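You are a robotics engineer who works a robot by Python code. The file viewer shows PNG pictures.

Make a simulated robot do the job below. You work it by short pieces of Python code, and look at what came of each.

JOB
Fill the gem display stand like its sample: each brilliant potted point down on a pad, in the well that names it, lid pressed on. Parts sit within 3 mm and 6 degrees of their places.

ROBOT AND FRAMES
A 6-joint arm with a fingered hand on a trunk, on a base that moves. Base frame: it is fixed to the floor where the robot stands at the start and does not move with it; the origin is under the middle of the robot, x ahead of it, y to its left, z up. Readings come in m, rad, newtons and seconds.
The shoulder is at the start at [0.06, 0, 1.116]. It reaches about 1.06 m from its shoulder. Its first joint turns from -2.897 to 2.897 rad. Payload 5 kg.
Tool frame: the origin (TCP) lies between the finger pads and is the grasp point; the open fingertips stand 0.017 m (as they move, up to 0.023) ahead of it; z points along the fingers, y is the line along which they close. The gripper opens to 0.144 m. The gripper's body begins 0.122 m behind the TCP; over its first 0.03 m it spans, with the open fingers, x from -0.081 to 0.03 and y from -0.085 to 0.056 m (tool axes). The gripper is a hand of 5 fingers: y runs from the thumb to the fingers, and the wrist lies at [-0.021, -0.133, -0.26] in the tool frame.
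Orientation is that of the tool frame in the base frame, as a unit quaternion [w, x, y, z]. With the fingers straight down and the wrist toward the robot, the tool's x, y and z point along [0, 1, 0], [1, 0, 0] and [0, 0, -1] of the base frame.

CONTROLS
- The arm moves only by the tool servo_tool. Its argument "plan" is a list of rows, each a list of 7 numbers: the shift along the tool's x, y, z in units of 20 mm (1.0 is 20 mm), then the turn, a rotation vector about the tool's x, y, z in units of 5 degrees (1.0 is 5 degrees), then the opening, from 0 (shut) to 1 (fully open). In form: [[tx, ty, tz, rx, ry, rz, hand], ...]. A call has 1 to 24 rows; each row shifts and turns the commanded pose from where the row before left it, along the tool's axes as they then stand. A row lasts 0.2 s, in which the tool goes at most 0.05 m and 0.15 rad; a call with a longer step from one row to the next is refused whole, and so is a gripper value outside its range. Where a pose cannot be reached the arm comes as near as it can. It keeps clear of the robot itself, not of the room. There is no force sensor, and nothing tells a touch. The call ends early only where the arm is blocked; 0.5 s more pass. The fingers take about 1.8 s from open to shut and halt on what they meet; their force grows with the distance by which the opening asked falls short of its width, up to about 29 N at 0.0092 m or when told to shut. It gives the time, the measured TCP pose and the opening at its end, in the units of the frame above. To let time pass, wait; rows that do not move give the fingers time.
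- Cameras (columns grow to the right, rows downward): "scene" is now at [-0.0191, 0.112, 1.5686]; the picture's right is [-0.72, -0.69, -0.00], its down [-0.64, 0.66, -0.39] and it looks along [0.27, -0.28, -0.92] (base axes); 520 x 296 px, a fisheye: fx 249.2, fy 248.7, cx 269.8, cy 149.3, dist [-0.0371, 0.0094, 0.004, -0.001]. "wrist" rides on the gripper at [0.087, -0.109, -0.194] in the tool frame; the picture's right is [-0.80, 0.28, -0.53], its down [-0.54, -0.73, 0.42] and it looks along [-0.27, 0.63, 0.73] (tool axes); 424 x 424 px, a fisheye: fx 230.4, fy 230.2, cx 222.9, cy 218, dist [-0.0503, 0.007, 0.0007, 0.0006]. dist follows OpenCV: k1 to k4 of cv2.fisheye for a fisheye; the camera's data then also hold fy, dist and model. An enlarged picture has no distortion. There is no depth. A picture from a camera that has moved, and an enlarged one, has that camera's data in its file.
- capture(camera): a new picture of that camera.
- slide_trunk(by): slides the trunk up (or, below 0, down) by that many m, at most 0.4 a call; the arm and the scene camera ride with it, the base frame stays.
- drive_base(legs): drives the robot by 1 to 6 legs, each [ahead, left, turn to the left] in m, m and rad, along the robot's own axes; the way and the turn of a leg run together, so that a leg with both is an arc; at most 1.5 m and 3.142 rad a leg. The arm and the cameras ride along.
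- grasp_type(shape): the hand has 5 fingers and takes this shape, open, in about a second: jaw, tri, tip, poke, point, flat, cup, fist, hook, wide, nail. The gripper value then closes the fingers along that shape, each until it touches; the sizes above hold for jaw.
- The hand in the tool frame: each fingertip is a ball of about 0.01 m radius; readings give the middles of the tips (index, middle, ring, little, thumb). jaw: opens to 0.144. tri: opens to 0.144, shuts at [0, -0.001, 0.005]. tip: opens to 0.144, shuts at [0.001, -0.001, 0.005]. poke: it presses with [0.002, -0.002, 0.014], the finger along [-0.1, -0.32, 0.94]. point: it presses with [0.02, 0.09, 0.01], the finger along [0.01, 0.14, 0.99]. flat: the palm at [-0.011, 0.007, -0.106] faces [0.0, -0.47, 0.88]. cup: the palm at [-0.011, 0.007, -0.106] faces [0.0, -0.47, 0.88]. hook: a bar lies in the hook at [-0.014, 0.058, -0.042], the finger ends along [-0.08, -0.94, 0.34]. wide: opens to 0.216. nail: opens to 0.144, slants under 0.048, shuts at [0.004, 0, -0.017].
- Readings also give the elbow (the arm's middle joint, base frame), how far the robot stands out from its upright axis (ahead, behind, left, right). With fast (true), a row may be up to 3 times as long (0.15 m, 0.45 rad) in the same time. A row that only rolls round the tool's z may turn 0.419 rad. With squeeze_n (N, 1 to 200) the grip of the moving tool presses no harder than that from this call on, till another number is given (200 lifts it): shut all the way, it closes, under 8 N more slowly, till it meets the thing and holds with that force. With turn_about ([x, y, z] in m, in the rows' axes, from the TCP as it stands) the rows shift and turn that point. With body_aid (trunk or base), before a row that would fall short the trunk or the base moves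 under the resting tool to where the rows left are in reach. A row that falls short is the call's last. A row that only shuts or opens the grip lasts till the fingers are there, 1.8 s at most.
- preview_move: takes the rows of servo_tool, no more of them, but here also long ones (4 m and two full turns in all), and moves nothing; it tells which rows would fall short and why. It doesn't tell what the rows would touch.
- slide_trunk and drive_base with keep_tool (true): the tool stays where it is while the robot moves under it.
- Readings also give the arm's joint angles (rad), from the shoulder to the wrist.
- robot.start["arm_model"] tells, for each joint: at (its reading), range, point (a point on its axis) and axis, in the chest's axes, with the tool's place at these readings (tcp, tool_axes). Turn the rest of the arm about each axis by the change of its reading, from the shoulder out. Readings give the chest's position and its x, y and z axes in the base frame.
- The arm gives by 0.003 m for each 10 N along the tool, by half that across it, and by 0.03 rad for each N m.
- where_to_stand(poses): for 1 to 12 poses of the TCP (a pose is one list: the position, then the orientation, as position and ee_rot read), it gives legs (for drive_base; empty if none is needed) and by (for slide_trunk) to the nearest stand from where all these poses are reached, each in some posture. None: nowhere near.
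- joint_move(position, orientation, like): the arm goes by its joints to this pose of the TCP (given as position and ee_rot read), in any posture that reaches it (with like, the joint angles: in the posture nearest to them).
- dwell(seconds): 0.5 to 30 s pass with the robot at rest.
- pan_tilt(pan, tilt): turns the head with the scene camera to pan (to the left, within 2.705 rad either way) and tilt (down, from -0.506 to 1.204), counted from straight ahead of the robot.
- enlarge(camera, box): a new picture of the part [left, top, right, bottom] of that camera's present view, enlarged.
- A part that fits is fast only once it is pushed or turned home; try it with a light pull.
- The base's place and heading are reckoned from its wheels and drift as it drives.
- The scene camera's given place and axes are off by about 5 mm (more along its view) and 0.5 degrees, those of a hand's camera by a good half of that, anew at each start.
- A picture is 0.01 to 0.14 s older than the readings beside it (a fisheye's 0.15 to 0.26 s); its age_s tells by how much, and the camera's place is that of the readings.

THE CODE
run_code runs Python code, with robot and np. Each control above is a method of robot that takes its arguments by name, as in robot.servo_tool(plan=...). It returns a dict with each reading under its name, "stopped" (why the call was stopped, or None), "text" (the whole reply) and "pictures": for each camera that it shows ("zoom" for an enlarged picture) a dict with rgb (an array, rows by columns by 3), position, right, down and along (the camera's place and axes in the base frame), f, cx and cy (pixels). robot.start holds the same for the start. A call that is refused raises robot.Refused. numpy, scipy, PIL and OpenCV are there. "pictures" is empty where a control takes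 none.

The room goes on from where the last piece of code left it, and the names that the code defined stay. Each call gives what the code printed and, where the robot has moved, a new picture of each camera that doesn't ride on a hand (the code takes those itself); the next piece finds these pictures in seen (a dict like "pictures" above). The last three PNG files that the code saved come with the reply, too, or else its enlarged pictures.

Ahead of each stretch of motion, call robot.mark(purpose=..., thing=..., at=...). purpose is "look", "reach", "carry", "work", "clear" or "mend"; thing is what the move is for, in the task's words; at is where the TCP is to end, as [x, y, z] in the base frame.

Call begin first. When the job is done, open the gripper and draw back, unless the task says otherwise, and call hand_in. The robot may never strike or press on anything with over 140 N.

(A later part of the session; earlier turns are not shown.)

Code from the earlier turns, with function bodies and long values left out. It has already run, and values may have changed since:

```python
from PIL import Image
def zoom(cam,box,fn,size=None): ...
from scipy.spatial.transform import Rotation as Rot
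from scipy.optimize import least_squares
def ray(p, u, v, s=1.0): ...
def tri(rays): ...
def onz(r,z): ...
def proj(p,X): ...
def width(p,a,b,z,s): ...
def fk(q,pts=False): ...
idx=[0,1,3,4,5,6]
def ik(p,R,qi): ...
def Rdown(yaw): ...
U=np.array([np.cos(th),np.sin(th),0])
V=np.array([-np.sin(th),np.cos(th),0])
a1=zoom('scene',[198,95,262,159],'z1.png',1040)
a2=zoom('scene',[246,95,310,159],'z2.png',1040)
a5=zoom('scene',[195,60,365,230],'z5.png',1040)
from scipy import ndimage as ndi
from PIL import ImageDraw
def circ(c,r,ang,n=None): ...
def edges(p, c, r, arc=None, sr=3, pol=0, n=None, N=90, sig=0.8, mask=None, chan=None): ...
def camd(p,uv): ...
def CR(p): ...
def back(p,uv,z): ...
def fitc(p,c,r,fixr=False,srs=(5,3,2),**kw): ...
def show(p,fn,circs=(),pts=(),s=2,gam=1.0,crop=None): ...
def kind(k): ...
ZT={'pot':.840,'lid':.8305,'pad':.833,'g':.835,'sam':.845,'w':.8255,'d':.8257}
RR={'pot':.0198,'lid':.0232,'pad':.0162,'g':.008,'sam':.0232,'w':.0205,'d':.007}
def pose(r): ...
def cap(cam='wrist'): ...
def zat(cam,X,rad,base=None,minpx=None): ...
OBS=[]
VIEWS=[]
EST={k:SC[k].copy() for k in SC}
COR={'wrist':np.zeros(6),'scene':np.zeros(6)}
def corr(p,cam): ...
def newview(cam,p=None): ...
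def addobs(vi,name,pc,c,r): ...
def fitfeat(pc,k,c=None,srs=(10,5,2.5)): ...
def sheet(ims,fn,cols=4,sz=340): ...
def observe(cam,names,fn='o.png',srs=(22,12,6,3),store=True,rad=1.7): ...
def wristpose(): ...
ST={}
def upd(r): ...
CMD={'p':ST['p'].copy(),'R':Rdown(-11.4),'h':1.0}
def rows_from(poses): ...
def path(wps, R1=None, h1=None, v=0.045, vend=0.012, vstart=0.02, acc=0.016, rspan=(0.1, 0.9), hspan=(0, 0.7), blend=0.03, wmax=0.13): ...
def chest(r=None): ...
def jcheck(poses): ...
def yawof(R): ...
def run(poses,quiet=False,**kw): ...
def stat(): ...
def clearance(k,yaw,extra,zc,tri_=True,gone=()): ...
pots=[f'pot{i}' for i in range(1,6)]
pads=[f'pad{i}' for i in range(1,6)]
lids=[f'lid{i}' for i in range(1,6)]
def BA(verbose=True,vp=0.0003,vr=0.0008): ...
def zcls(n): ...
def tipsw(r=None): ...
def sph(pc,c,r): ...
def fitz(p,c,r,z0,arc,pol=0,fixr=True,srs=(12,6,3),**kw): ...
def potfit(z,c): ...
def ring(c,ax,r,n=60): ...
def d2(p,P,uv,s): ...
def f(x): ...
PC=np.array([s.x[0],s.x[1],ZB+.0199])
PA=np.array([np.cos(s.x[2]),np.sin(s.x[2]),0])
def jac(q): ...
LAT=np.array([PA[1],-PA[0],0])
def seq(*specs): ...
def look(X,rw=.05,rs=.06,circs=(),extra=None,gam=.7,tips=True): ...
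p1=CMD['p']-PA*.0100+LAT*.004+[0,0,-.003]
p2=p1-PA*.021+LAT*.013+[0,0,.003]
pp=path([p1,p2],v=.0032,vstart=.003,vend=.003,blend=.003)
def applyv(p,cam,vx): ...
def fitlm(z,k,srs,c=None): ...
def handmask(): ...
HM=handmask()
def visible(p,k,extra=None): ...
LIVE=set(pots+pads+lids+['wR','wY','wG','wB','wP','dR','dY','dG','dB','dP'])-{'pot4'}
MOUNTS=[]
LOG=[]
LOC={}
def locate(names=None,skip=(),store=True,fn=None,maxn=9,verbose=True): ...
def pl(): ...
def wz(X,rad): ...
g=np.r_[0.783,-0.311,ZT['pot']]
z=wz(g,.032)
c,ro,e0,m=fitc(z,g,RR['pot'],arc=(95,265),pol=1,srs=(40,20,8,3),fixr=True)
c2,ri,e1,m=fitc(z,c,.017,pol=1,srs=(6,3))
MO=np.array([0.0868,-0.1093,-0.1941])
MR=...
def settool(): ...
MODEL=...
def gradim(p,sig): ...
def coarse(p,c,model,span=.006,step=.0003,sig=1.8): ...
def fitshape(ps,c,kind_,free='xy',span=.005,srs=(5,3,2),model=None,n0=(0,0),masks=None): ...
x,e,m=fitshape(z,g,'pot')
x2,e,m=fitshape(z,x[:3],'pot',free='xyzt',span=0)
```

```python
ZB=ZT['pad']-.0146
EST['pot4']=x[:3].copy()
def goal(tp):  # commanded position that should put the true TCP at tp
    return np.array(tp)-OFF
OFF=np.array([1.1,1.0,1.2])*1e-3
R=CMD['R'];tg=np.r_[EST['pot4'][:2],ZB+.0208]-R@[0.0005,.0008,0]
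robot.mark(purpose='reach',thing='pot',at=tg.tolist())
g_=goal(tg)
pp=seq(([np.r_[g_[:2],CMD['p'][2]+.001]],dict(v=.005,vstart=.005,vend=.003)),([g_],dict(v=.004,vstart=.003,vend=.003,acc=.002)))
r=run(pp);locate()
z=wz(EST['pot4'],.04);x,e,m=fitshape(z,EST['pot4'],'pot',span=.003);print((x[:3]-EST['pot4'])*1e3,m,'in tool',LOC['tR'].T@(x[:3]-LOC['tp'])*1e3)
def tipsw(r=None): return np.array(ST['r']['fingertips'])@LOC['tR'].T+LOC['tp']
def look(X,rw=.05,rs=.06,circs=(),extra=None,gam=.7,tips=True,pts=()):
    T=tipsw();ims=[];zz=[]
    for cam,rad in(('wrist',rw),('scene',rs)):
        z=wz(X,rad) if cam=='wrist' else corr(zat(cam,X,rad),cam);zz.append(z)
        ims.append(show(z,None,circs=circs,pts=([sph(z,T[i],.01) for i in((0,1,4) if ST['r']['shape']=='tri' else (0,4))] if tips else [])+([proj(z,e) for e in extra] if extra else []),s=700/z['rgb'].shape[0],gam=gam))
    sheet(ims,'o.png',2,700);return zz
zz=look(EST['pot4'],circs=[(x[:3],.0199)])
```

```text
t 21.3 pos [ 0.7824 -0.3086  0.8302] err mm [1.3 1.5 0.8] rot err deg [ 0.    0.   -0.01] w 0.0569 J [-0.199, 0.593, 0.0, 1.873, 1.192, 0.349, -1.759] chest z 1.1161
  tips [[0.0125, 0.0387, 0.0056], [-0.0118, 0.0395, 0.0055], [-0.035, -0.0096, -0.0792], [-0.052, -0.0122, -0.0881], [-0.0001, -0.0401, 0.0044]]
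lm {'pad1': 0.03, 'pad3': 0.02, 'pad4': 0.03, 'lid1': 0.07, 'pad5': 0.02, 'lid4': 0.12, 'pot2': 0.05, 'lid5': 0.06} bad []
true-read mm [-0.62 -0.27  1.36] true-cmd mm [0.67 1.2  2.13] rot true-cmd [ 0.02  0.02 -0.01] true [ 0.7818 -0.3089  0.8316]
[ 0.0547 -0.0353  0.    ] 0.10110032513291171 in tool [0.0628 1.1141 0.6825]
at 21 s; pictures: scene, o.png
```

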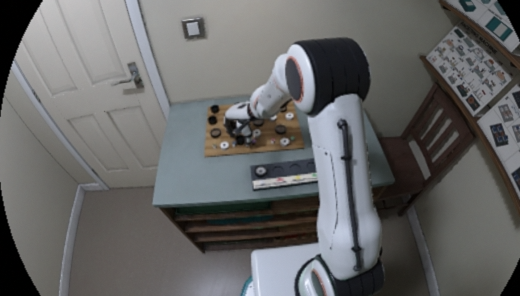

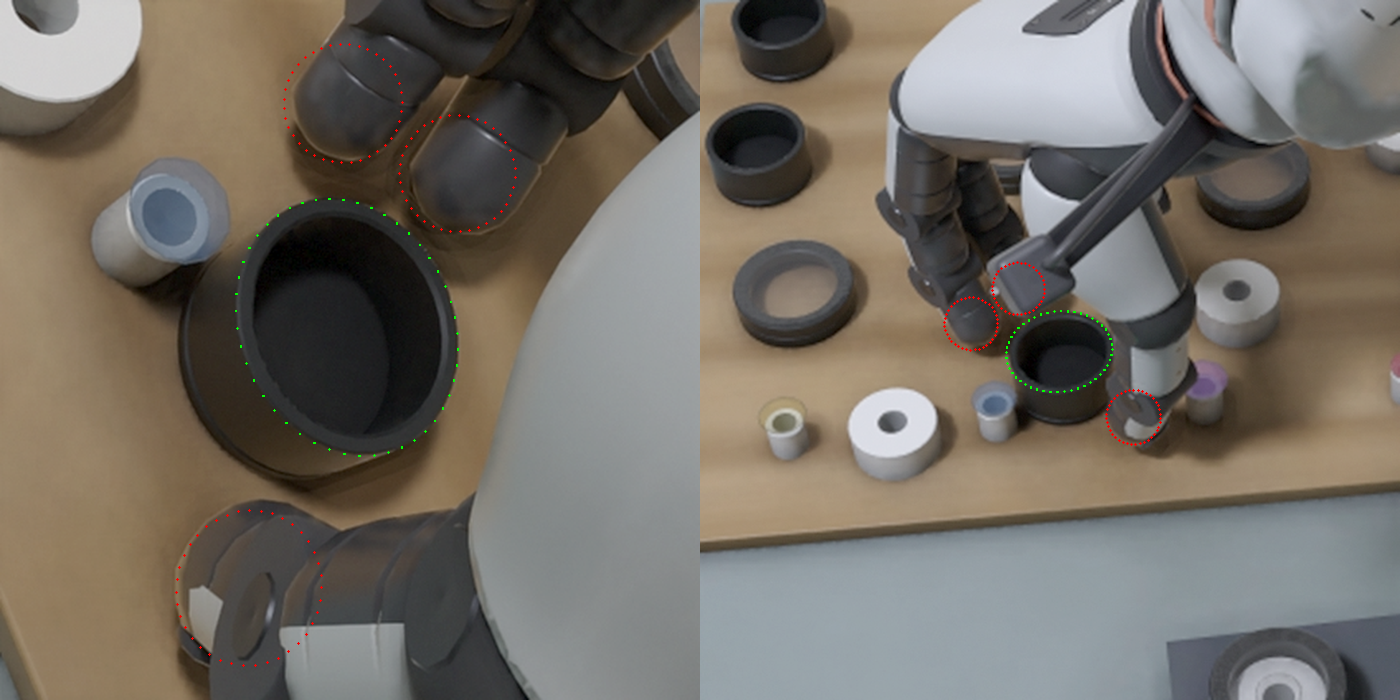

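```python
def grip(h,n=1,**kw): return run([(CMD['p'].copy(),CMD['R'].copy(),h)]*n,**kw)
r=grip(0.0,squeeze_n=6);locate()
z=wz(EST['pot4'],.036);x,e,m=fitshape(z,EST['pot4'],'pot',span=.004);print((x[:3]-EST['pot4'])*1e3,m,'in tool',LOC['tR'].T@(x[:3]-LOC['tp'])*1e3)
x2,e,m=fitshape(z,x[:3],'pot',free='xyzt',span=0);print((x2[:3]-EST['pot4'])*1e3,np.degrees(x2[3:]),m)
zz=look(EST['pot4'],rw=.04,rs=.05,circs=[(x[:3],.0199)])
```

```text
t 22.8 pos [ 0.7826 -0.3083  0.8315] err mm [1.5 1.8 2.1] rot err deg [ 0.    0.   -0.01] w 0.0316 J [-0.197, 0.592, 0.0, 1.873, 1.194, 0.349, -1.759] chest z 1.1162
  tips [[0.0132, 0.0229, 0.0065], [-0.0126, 0.0255, 0.0053], [-0.0345, -0.0108, -0.0791], [-0.0518, -0.0113, -0.0893], [-0.001, -0.0306, 0.0038]]
lm {'pad1': 0.03, 'pad3': 0.02, 'pad4': 0.03, 'lid1': 0.09, 'pad5': 0.03, 'lid4': 0.09, 'pot2': 0.06, 'lid5': 0.09} bad []
true-read mm [-0.12 -0.74  0.13] true-cmd mm [1.38 1.04 2.2 ] rot true-cmd [ 0.05 -0.03 -0.01] true [ 0.7825 -0.309   0.8316]
[-2.5137 -2.3546  0.    ] 0.08594346282037903 in tool [-0.2998 -2.789   0.7473]
[-2.0993 -2.4035 -0.6648] [-0.2639 -0.3813] 0.06838503814560193
at 23 s; pictures: scene, o.png
```

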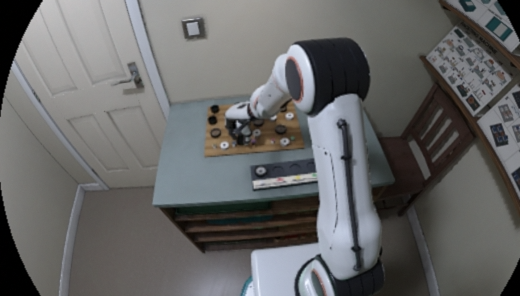

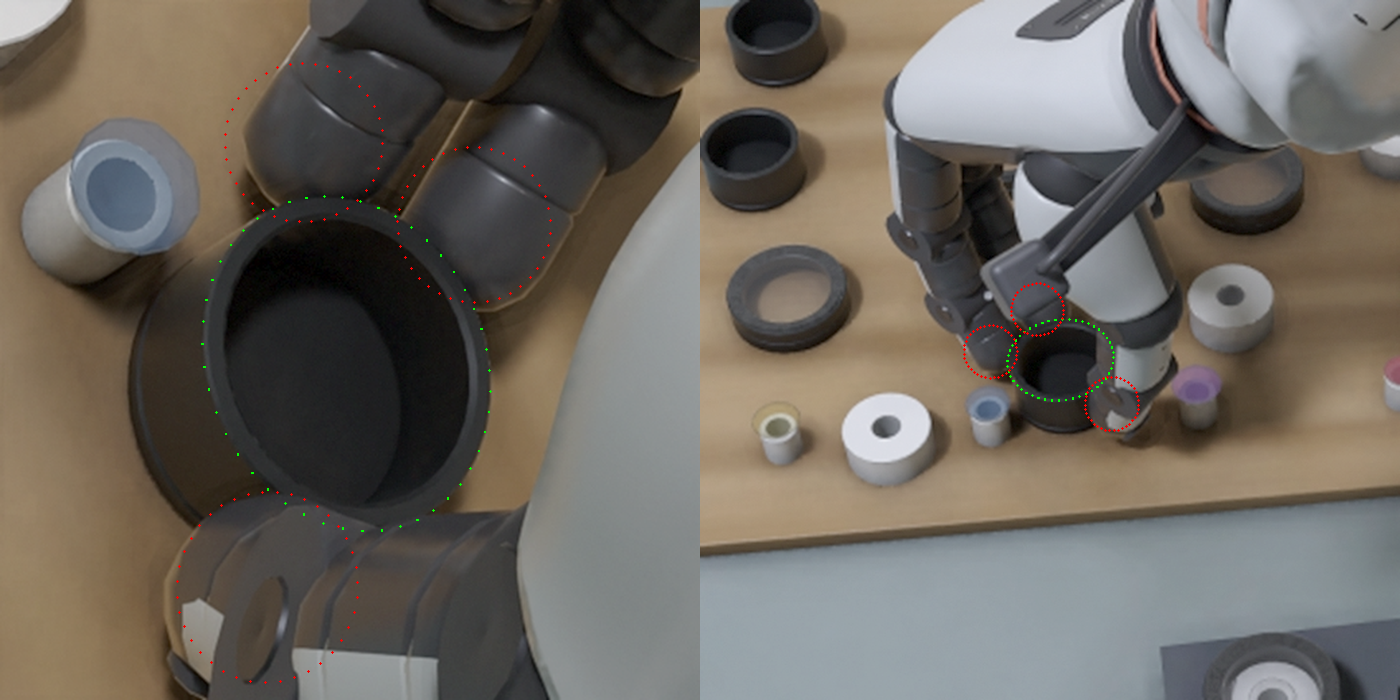

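```python
HELD=LOC['tR'].T@(x[:3]-LOC['tp']);OFF=np.array([1.1,1.1,2.0])*1e-3
def above(k,zbottom,H,yaw):   # true TCP that puts the held part's axis over k with its bottom at zbottom
    return np.r_[EST[k][:2],zbottom+H]-Rdown(yaw)@HELD
tg=above('wR',ZT['w']+.010,.0209,24);g_=goal(tg)
robot.mark(purpose='carry',thing='pot',at=above('wR',ZT['w']-.005,.0209,24).tolist())
p0=CMD['p'].copy()
pp=seq(([p0+[.002,-.005,.012],p0+[.002,-.008,.026]],dict(v=.007,vstart=.004,vend=.007,acc=.002)),
       ([np.r_[p0[:2]+[-.02,-.02],.895],np.r_[g_[:2]+[.01,0],.893],np.r_[g_[:2],.868]],dict(R1=Rdown(24),v=.03,vstart=.012,vend=.009,acc=.008)),
       ([g_],dict(v=.007,vstart=.007,vend=.003,acc=.002)))
jcheck(pp);print(len(pp));r=run(pp)
p=corr(cap(),'wrist');show(p,'w.png',circs=[(EST[k],RR[kind(k)]) for k in EST])
locate(fn='o2.png',maxn=12)
```

```text
ik err 0.0 min|J6| 0.35 max step 0.11 end [ 0.07  0.22  0.    2.43  1.55  0.46 -2.37]
20
t 27.2 pos [ 0.6036 -0.4056  0.8493] err mm [1.3 1.7 1. ] rot err deg [ 0.19  0.29 -0.17] w 0.0283 J [0.063, 0.22, 0.0, 2.424, 1.525, 0.452, -2.332] chest z 1.115
  tips [[0.0132, 0.0229, 0.0065], [-0.0134, 0.0242, 0.0055], [-0.0353, -0.0058, -0.0932], [-0.0523, -0.0082, -0.1004], [-0.0011, -0.0298, 0.0045]]
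lm {'dR': 0.09, 'wG': 0.1, 'dY': 0.15, 'wB': 0.04, 'dG': 0.08, 'pad1': 0.01, 'dB': 0.06, 'lid1': 0.06, 'lid2': 0.02} bad ['pot2', 'pot1']
true-read mm [-1.84 -0.68  1.66] true-cmd mm [-0.57  1.06  2.71] rot true-cmd [ 0.16  0.32 -0.29] true [ 0.6018 -0.4063  0.851 ]
at 27 s; pictures: scene, w.png, o2.png
```

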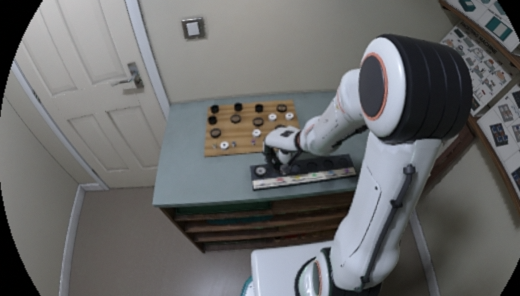

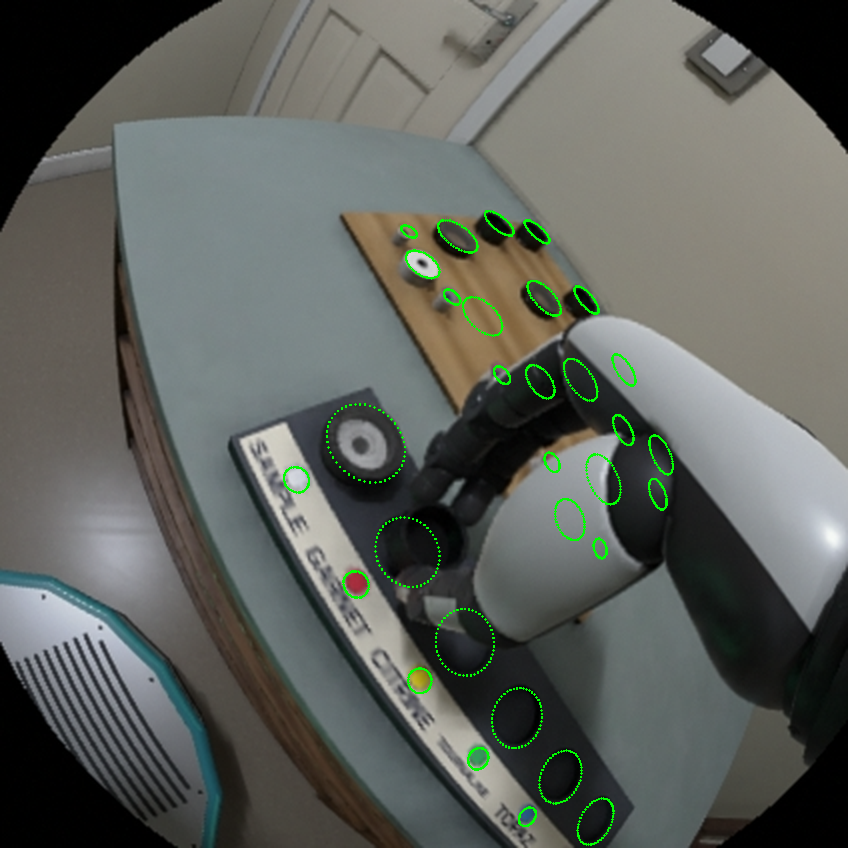

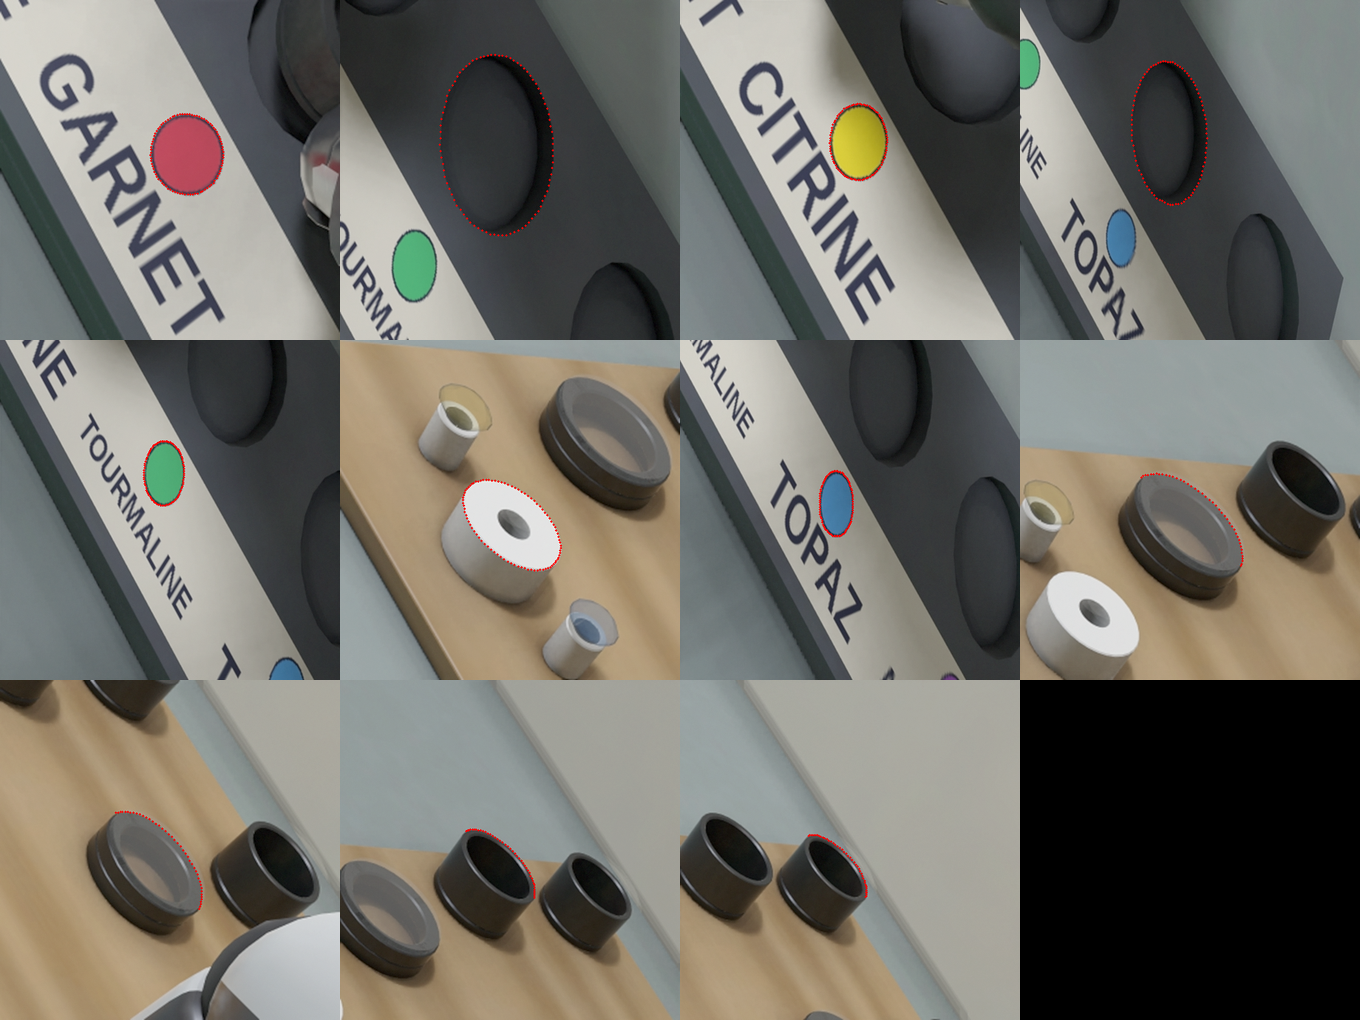

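```python
def locscene(names,store=True,fn=None):
    vi,p=newview('scene');pc=corr(p,'scene');Z={k:zat('scene',EST[k],RR[kind(k)]*1.5,pc,minpx=60) for k in names};vx=np.zeros(6)
    for it,srs in enumerate([(8,4,3),(3,2)]):
        good={};ims=[]
        for k in names:
            z=applyv(Z[k],'scene',vx);c,r,e,m=fitlm(z,k,srs)
            if it and fn:ims.append(show(z,None,pts=[e],s=1,gam=.7))
            if m<0.13 and len(e)>(70 if kind(k) in('pad','w','d') else 30) and abs(r-RR[kind(k)])<.0005:
                d=CR(z).T@(c-z['position']);good[k]=(d/np.linalg.norm(d),r/np.linalg.norm(d))
        def f(x,raw=False):
            q=applyv(p,'scene',x);R=CR(q);e=[np.cross(EST[k]-q['position'],R@good[k][0])/(1e-3 if raw else .0002) for k in good]
            return np.array(e) if raw else np.r_[np.ravel(e),x[:3]/.001,x[3:]/.001]
        vx=least_squares(f,vx,x_scale=1e-3,loss='soft_l1').x
    e=np.linalg.norm(f(vx,True).reshape(-1,3),axis=1);print('scene lm',{k:round(float(x),2) for k,x in zip(good,e)})
    if store:
        for k,ee in zip(good,e):
            if ee<.6:OBS.append((vi,k,*good[k]))
    VIEWS[vi]['vx']=vx;LOC['svi']=vi;LOC['sp']=p
    if fn:sheet(ims,fn)
def sz(X,rad,minpx=None):
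    vx=VIEWS[LOC['svi']]['vx'];return applyv(zat('scene',X,rad,applyv(LOC['sp'],'scene',vx),minpx=minpx),'scene',vx)
locscene(['pad1','pad2','dR','dY','dG','dB','wG','lid1'])
BA(vp=.001,vr=.002);settool();pl()
c=LOC['tp']+LOC['tR']@HELD
zw=wz(c-[0,0,.012],.036);zs=sz(c-[0,0,.012],.05)
x,e,m=fitshape([zw],c,'pot',span=.002,free='xy');print('held',x[:3],'rel pred',(x[:3]-c)*1e3,m,'to well',(x[:2]-EST['wR'][:2])*1e3)
x2,e,m=fitshape([zw,zs],x[:3],'pot',span=0,free='xyzt');print('held',x2[:3],np.degrees(x2[3:]),m,'to well',(x2[:2]-EST['wR'][:2])*1e3)
sheet([show(zw,None,pts=e[0:1],circs=[(EST['wR'],RR['w'])],gam=.45),show(zs,None,pts=e[1:],circs=[(EST['wR'],RR['w'])],gam=.45)],'o.png',2,800)
```

```text
scene lm {'pad1': 0.13, 'pad2': 0.14, 'dR': 0.04, 'dY': 0.11, 'dG': 0.03, 'dB': 0.03, 'wG': 0.08, 'lid1': 0.09}
wrist rot deg [-0.29  0.15 -0.09] +- [0.11 0.08 0.11] mm [ 0.15 -1.16  0.39] +- [2.17 2.15 2.33]
scene rot deg [ 0.19 -0.05  0.18] mm [-0.3   2.7   0.23]
{'d': np.float64(0.8187), 'lid': np.float64(0.821), 'pad': np.float64(0.824), 'pot': np.float64(0.8302), 'w': np.float64(0.8181)} sd [2.5 2.6 2.5 2.7 2.5]
res mm rms 0.059 worst [(0, 'pot2', np.float64(0.2)), (6, 'lid4', np.float64(0.18)), (10, 'lid1', np.float64(0.18)), (0, 'lid4', np.float64(0.14))]
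 view 7 wrist noise [ 0.02 -0.02 -0.06] [-0.23 -0.56 -0.77] {'lid': 46.79, 'pad': 32.82, 'pot': 39.81}
 view 8 wrist noise [ 0.02 -0.04 -0.07] [ 0.03 -0.39  0.03] {'lid': 46.79, 'pad': 32.82, 'pot': 39.81}
 view 9 wrist noise [-0.07  0.02  0.08] [-0.19  0.31 -1.37] {'d': 14.1, 'lid': 46.77, 'pad': 32.86, 'w': 41.17}
 view 10 scene noise [ 0.01 -0.02 -0.02] [-0.    0.05 -0.22] {'d': 14.39, 'lid': 46.78, 'pad': 32.81, 'w': 40.95}
true-read mm [-1.16 -0.9   1.01] true-cmd mm [0.12 0.84 2.06] rot true-cmd [ 0.17  0.28 -0.3 ] true [ 0.6024 -0.4065  0.8503]
held [ 0.6005 -0.4078  0.8496] rel pred [0.4857 0.0814 0.    ] 0.120945935823593 to well [-0.7984 -0.0868]
held [ 0.601  -0.4078  0.8485] [-1.6053 -1.6582] 0.06210098671948546 to well [-0.2692 -0.0729]
Traceback (most recent call last):
  File "code32", line 28, in <module>
    sheet([show(zw,None,pts=e[0:1],circs=[(EST['wR'],RR['w'])],gam=.45),show(zs,None,pts=e[1:],circs=[(EST['wR'],RR['w'])],gam=.45)],'o.png',2,800)
           ~~~~^^^^^^^^^^^^^^^^^^^^^^^^^^^^^^^^^^^^^^^^^^^^^^^^^^^^^^^^
  File "code9", line 59, in show
    for u,v in (np.array(e)+.5)*s-.5:d.ellipse([u-1,v-1,u+1,v+1],fill=(255,0,0))
                ~~~~~~~~^^^
ValueError: setting an array element with a sequence. The requested array has an inhomogeneous shape after 1 dimensions. The detected shape was (3,) + inhomogeneous part.
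at 27 s; pictures: 190_zoom.png, 191_zoom.png, 192_zoom.png
```

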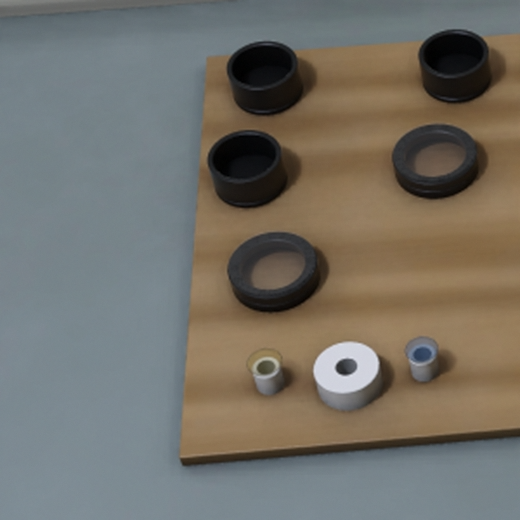

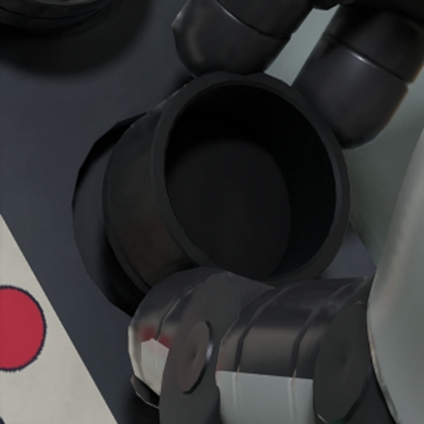

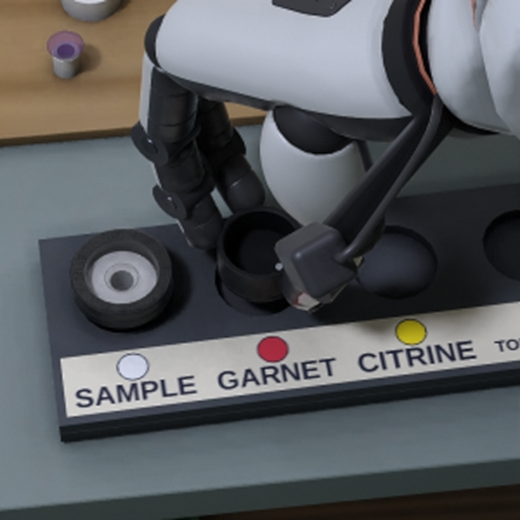

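```python
sheet([show(zw,None,pts=e[0],circs=[(EST['wR'],RR['w'])],gam=.45),show(zs,None,pts=e[1],circs=[(EST['wR'],RR['w'])],gam=.45)],'o.png',2,800)
ax=Rot.from_rotvec([x2[3],x2[4],0]).apply([0,0,1.]);print('bottom to well',(x2[:3]-ax*.0209-EST['wR'])*1e3)
zz_=wz(EST['wG'],.03);print('well depth',(ZT['w']-fitz(zz_,EST['wG'],RR['w'],ZT['w']-.006,(130,230),pol=-1)[0])*1e3)
print([(k,EST[k]) for k in EST if k[0]=='w'])
```

```text
bottom to well [ 0.3356 -0.6583  9.4675]
well depth 6.7023901351906945
[('wR', array([ 0.6013, -0.4077,  0.8181])), ('wY', array([ 0.5912, -0.471 ,  0.8181])), ('wG', array([ 0.581 , -0.5343,  0.8181])), ('wB', array([ 0.5709, -0.5975,  0.8181])), ('wP', array([ 0.5609, -0.6607,  0.8181]))]
at 27 s; pictures: o.png
```

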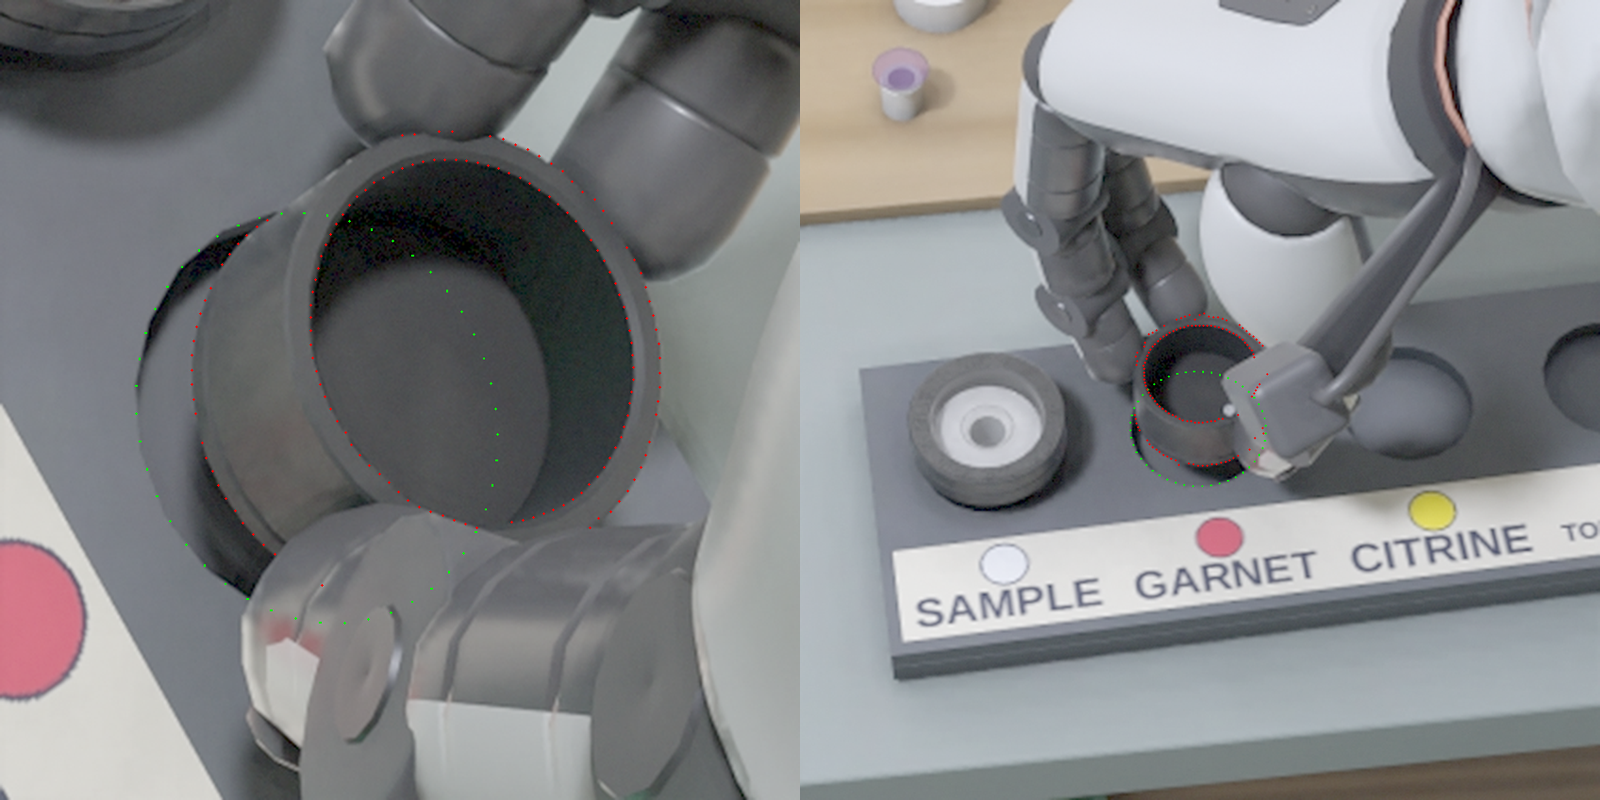

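```python
HELD=LOC['tR'].T@(x2[:3]-LOC['tp']);HN=x2[3:].copy()
def heldfit(kd,H,k,zt,both=True,span=0,fn='o.png',free='xyzt',gam=.45,rt=None):
    global HELD,HN
    c=LOC['tp']+LOC['tR']@HELD
    zw=wz(c-[0,0,H*.5],RR[kd]+.015);ps=[zw]
    if both: ps.append(sz(c-[0,0,H*.5],.05))
    x,e,m=fitshape(ps,c,kd,span=span,free=free,n0=HN,srs=(7,4,2.5,2))
    ax=Rot.from_rotvec([x[3],x[4],0]).apply([0,0,1.]);b=x[:3]-ax*H;d=b-np.r_[EST[k][:2],zt]
    HELD=LOC['tR'].T@(x[:3]-LOC['tp']);HN=x[3:].copy()
    print('held in tool',(HELD*1e3).round(2),'tilt',np.degrees(HN).round(1),'m',round(m,3),'| bottom to target',(d*1e3).round(2),'top',((x[:2]-EST[k][:2])*1e3).round(2))
    if fn:sheet([show(p,None,pts=ee,circs=[(np.r_[EST[k][:2],zt],rt or RR[kind(k)])],gam=gam,s=1.6) for p,ee in zip(ps,e)],fn,2,680)
    return d,x
r=run(path([CMD['p']+[-.0003,.0006,-.004],CMD['p']+[-.0003,.0006,-.008]],v=.003,vstart=.003,vend=.002))
locate();locscene(['pad1','pad2','dR','dY','dG','dB','wG'],store=False)
d,x=heldfit('pot',.0209,'wR',ZT['w'])
```

```text
t 28.2 pos [ 0.6022 -0.4061  0.8415] err mm [0.2 0.6 1.2] rot err deg [ 0.19  0.29 -0.17] w 0.0286 J [0.065, 0.241, 0.0, 2.426, 1.581, 0.456, -2.395] chest z 1.1149
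  tips [[0.0132, 0.0229, 0.0065], [-0.0134, 0.0242, 0.0055], [-0.0353, -0.0058, -0.0932], [-0.0523, -0.0082, -0.1004], [-0.0011, -0.0298, 0.0045]]
lm {'dR': 0.11, 'wG': 0.04, 'dY': 0.06, 'wB': 0.05, 'dG': 0.02, 'pad1': 0.03, 'dB': 0.09, 'lid1': 0.03, 'lid2': 0.16} bad []
true-read mm [0.46 0.6  1.56] true-cmd mm [0.63 1.25 2.8 ] rot true-cmd [ 0.15  0.22 -0.23] true [ 0.6027 -0.4055  0.8431]
scene lm {'pad1': 0.06, 'pad2': 0.09, 'dR': 0.05, 'dY': 0.04, 'dG': 0.07, 'dB': 0.19, 'wG': 0.03}
held in tool [-0.69 -1.5   2.23] tilt [-1.4 -1.7] m 0.081 | bottom to target [0.89 0.48 1.79] top [0.27 1.  ]
at 28 s; pictures: scene, o.png
```

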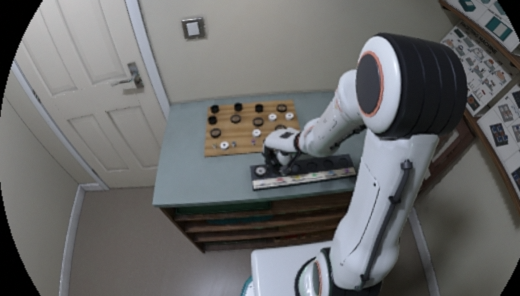

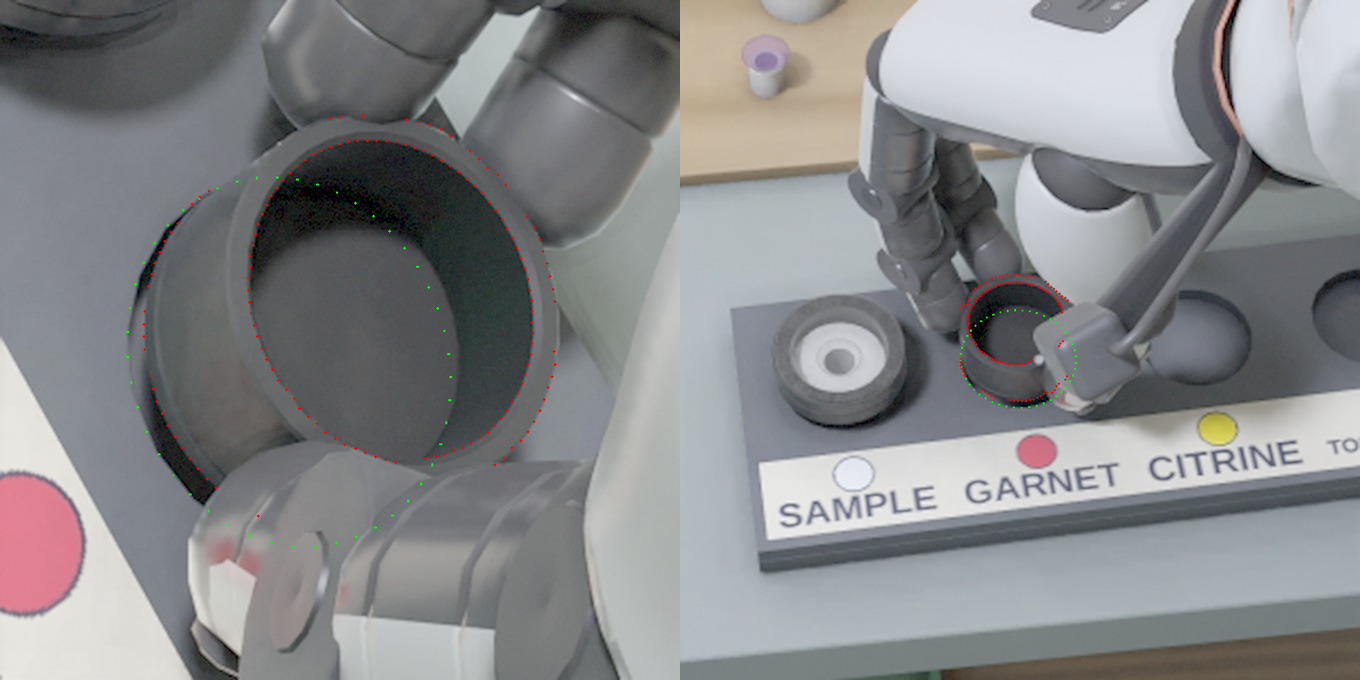

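```python
p0=CMD['p'].copy();R=CMD['R']
pp=[(p0+np.array(v)*1e-3,R,0.) for v in[(-.8,-.55,-.7),(-.8,-.55,-1.8),(-.8,-.55,-3.2),(-.8,-.55,-5),(-.8,-.55,-7)]]
r=run(pp)
locate();locscene(['pad1','pad2','dR','dY','dG','dB','wG'],store=False)
d,x=heldfit('pot',.0209,'wR',ZT['w'])
```

```text
t 29.7 pos [ 0.6036 -0.406   0.8351] err mm [2.4 1.3 1.8] rot err deg [ 0.19  0.29 -0.17] w 0.0286 J [0.065, 0.262, 0.0, 2.426, 1.63, 0.459, -2.45] chest z 1.115
  tips [[0.0132, 0.0229, 0.0065], [-0.0134, 0.0242, 0.0055], [-0.0353, -0.0058, -0.0932], [-0.0523, -0.0082, -0.1004], [-0.0011, -0.0298, 0.0045]]
lm {'dR': 0.04, 'wG': 0.04, 'dY': 0.07, 'wB': 0.01, 'dG': 0.03, 'pad1': 0.06, 'dB': 0.13, 'lid1': 0.03, 'lid2': 0.22} bad []
true-read mm [-0.99 -0.81  0.17] true-cmd mm [1.39 0.48 2.01] rot true-cmd [ 0.17  0.23 -0.29] true [ 0.6026 -0.4068  0.8353]
scene lm {'pad1': 0.06, 'pad2': 0.08, 'dR': 0.07, 'dY': 0.04, 'dG': 0.07, 'dB': 0.16, 'wG': 0.02}
held in tool [-0.38 -1.83  1.65] tilt [-1.5 -1.1] m 0.065 | bottom to target [ 0.18 -0.7  -5.42] top [-0.21 -0.16]
at 30 s; pictures: scene, o.png
```

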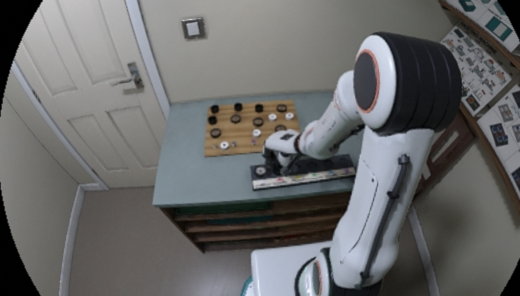

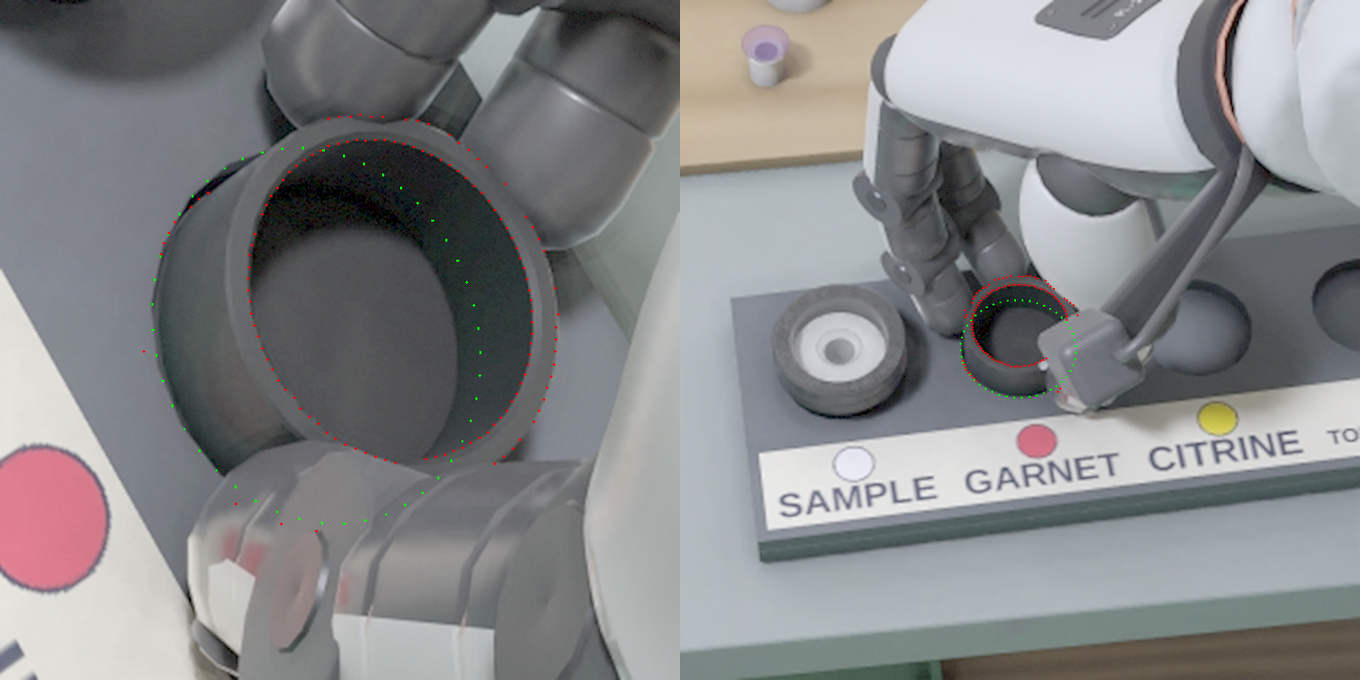

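```python
robot.mark(purpose='clear',thing='pot',at=(CMD['p']+[0,0,.02]).tolist())
r=grip(0.35);locate(verbose=False)
c=np.r_[EST['wR'][:2],ZT['w']+.0142];zw=wz(c,.035);x,e,m=fitshape([zw,sz(c,.05)],c,'pot',span=0,free='xyzt',model=MODEL['pot'][:2]);print('seated',(x[:3]-EST['wR'])*1e3,np.degrees(x[3:]),m)
s1=zoom('scene',[172,8,216,52],'z1.png',700);s1=corr(s1,'scene')
pw_=applyv(LOC['p'],'wrist',LOC['vx']);show(pw_,'w.png')
s2=sz(LOC['tp']+[0.03,0,.07],.11);show(s2,'z2.png',gam=.7)
```

```text
t 31.2 pos [ 0.6035 -0.4059  0.835 ] err mm [2.3 1.4 1.7] rot err deg [ 0.19  0.29 -0.17] w 0.0521 J [0.065, 0.262, 0.0, 2.426, 1.632, 0.459, -2.45] chest z 1.115
  tips [[0.0124, 0.036, 0.0057], [-0.0134, 0.0351, 0.0047], [-0.0349, -0.0111, -0.0806], [-0.0516, -0.0111, -0.0903], [-0.0003, -0.0367, 0.0044]]
seated [-0.6771 -0.3797 13.4634] [ 0.1535 -0.7826] 0.07234111062528678
at 31 s; pictures: scene, z1.png, w.png, z2.png
```

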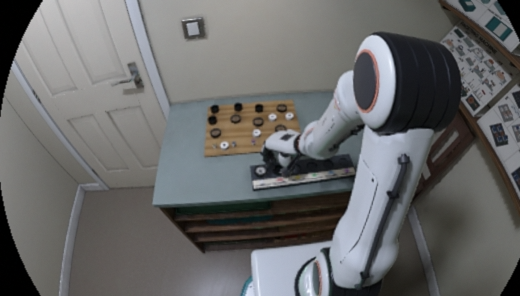

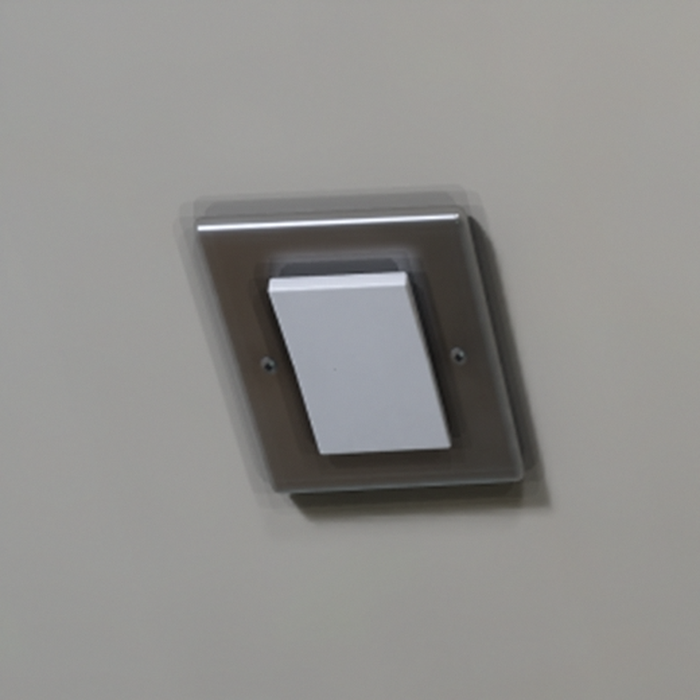

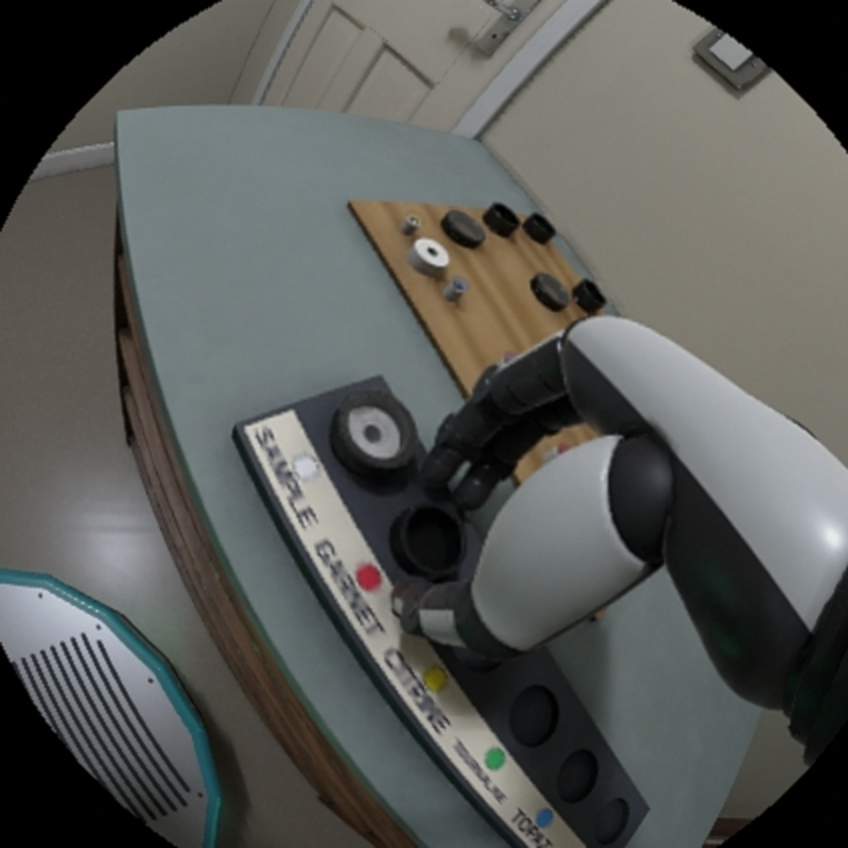

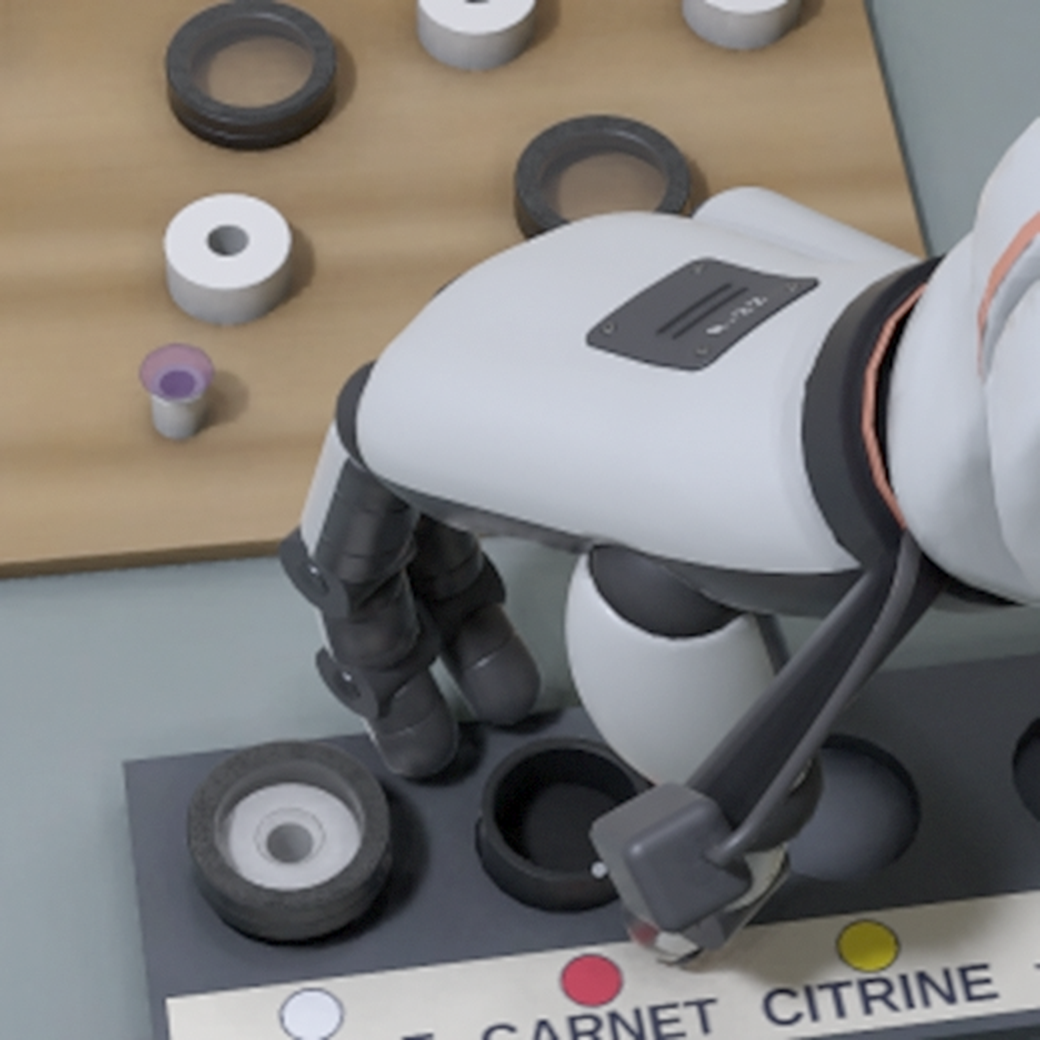

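```python
w1=applyv(zoom('wrist',[340,2,392,54],'z2.png',700),'wrist',LOC['vx'])
sb=corr(a5,'scene')
for uv in[(0,0)]:pass
a1c=corr(a1,'scene');a2c=corr(a2,'scene')
ZTAB=ZB-.006
for p_,uv in((a1c,(10,111)),(a1c,(1030,34)),(a2c,(10,38))):
    X=onz(ray(p_,*uv,2),ZTAB);print('back edge',X,round(X@U,4))
for k in('pot1','pot3','pot5','lid5','pot2'):print(k,EST[k],round(EST[k]@U,3))
print(onz(ray(s1,268,366,700/520),1.2),onz(ray(s1,458,356,700/520),1.2))
```

```text
back edge [ 1.1032 -0.1648  0.8038] 1.1142
back edge [ 1.0445 -0.4716  0.8038] 1.1162
back edge [ 1.0589 -0.3974  0.8038] 1.1159
pot1 [ 0.9987 -0.2367  0.8302] 1.026
pot3 [ 0.9762 -0.3423  0.8302] 1.024
pot5 [ 0.9389 -0.43    0.8302] 1.005
lid5 [ 0.9132 -0.5286  0.821 ] 0.998
pot2 [ 0.9301 -0.2157  0.8302] 0.954
[ 1.0834 -0.1825  1.2   ] [ 1.072  -0.2428  1.2   ]
at 31 s; pictures: z2.png
```

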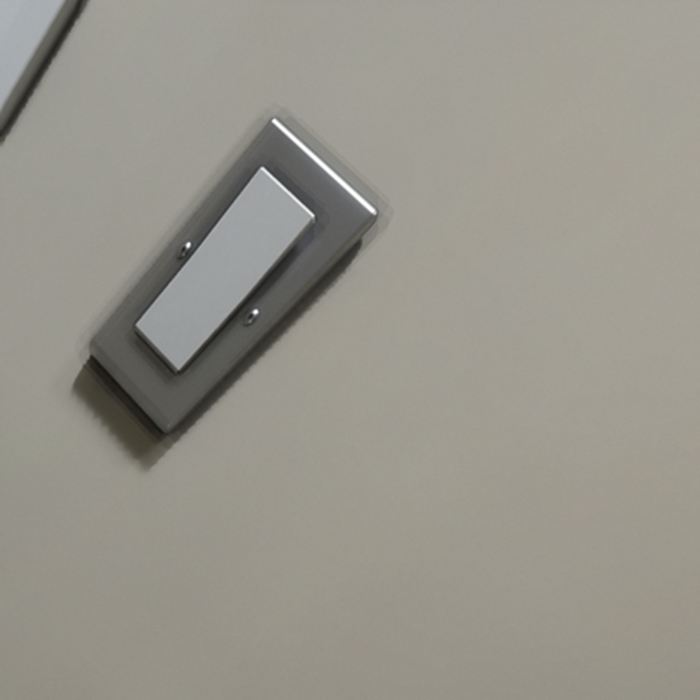

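```python
for a,b in(((268,366),(185,250)),((458,356),(252,317))):
    X,e=tri([ray(s1,*a,700/520),ray(w1,*b,700/424)]);print(X,e,'u',X@U,'v',X@V)
o,C=chest()
for k,ys in(('pot5',(15,22,28)),('pot3',(15,22,28,35)),('pot1',(15,22,28,35)),('pot2',(28,35,42)),('lid5',(10,20,28))):
    for y in ys:
        q,e=ik(C.T@(np.r_[EST[k][:2],.831]-o),C.T@Rdown(y),np.array([-0.2,.9,0,1.2,.5,.6,-1.2]));q2,e=ik(C.T@(np.r_[EST[k][:2],.841]-o),C.T@Rdown(y),q)
        Rr=Rdown(y);ext=max((Rr@np.array(v))@U for v in[(-.082,.03,0),(-.045,.058,0),(-.025,.07,0),(.03,.07,0)])
        print(k,y,q[idx].round(2),round(e,4),'dq/10mm',(q2-q)[idx].round(3),'u max',round(EST[k]@U+ext,3))
```

```text
[ 1.0961 -0.1821  1.1949] [0.0002758257145600987, 0.0002758257145600352] u 1.1106197081722633 v 0.034310826526429514
[ 1.0844 -0.243   1.1949] [0.00010076618117282283, 0.0001007661811728201] u 1.110924709427573 v -0.027708437302467623
pot5 15 [-0.06  0.93  1.26  0.5   0.49 -1.03] 0.0 dq/10mm [ 0.    -0.016  0.001 -0.022  0.014  0.016] u max 1.078
pot5 22 [-0.04  0.96  1.21  0.54  0.59 -1.23] 0.0 dq/10mm [ 0.    -0.016  0.002 -0.019  0.013  0.015] u max 1.078
pot5 28 [-0.02  0.98  1.15  0.55  0.69 -1.37] 0.0 dq/10mm [ 0.    -0.015  0.002 -0.017  0.012  0.013] u max 1.08
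pot3 15 [-0.19  1.02  1.09  0.26  0.51 -0.71] 0.0 dq/10mm [ 0.    -0.015  0.002 -0.015  0.015  0.008] u max 1.098
pot3 22 [-0.17  1.05  1.04  0.37  0.59 -0.95] 0.0 dq/10mm [ 0.    -0.015  0.002 -0.015  0.014  0.01 ] u max 1.097
pot3 28 [-0.15  1.08  0.98  0.41  0.69 -1.12] 0.0 dq/10mm [ 0.    -0.015  0.002 -0.014  0.013  0.009] u max 1.099
pot3 35 [-0.14  1.12  0.9   0.42  0.81 -1.29] 0.0 dq/10mm [ 0.    -0.015  0.002 -0.012  0.012  0.008] u max 1.104
pot1 15 [-0.34  1.13  0.88  0.02  0.57 -0.39] 0.0 dq/10mm [ 0.    -0.015  0.002 -0.008  0.015  0.   ] u max 1.099
pot1 22 [-0.31  1.15  0.84  0.15  0.63 -0.65] 0.0 dq/10mm [ 0.    -0.015  0.002 -0.01   0.014  0.004] u max 1.099
pot1 28 [-0.3   1.18  0.78  0.23  0.71 -0.84] 0.0 dq/10mm [ 0.    -0.015  0.002 -0.011  0.013  0.005] u max 1.101
pot1 35 [-0.28  1.23  0.68  0.27  0.82 -1.04] 0.0 dq/10mm [ 0.    -0.015  0.003 -0.01   0.013  0.005] u max 1.106
pot2 28 [-0.34  0.95  1.22  0.43  0.47 -0.91] 0.0 dq/10mm [ 0.    -0.016  0.002 -0.02   0.014  0.014] u max 1.029
pot2 35 [-0.32  0.97  1.17  0.5   0.57 -1.13] 0.0 dq/10mm [ 0.    -0.016  0.002 -0.019  0.013  0.014] u max 1.034
pot2 42 [-0.3   1.01  1.11  0.52  0.69 -1.31] 0.0 dq/10mm [ 0.    -0.015  0.002 -0.016  0.012  0.012] u max 1.038
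lid5 10 [ 0.08  0.9   1.31  0.57  0.5  -1.15] 0.0 dq/10mm [ 0.    -0.016  0.001 -0.024  0.013  0.019] u max 1.073
lid5 20 [ 0.11  0.94  1.23  0.59  0.65 -1.4 ] 0.0 dq/10mm [ 0.    -0.016  0.001 -0.019  0.012  0.015] u max 1.071
lid5 28 [ 0.13  0.98  1.15  0.56  0.79 -1.56] 0.0 dq/10mm [ 0.    -0.015  0.002 -0.015  0.012  0.012] u max 1.074
at 31 s; pictures: none, as the robot has not moved
```

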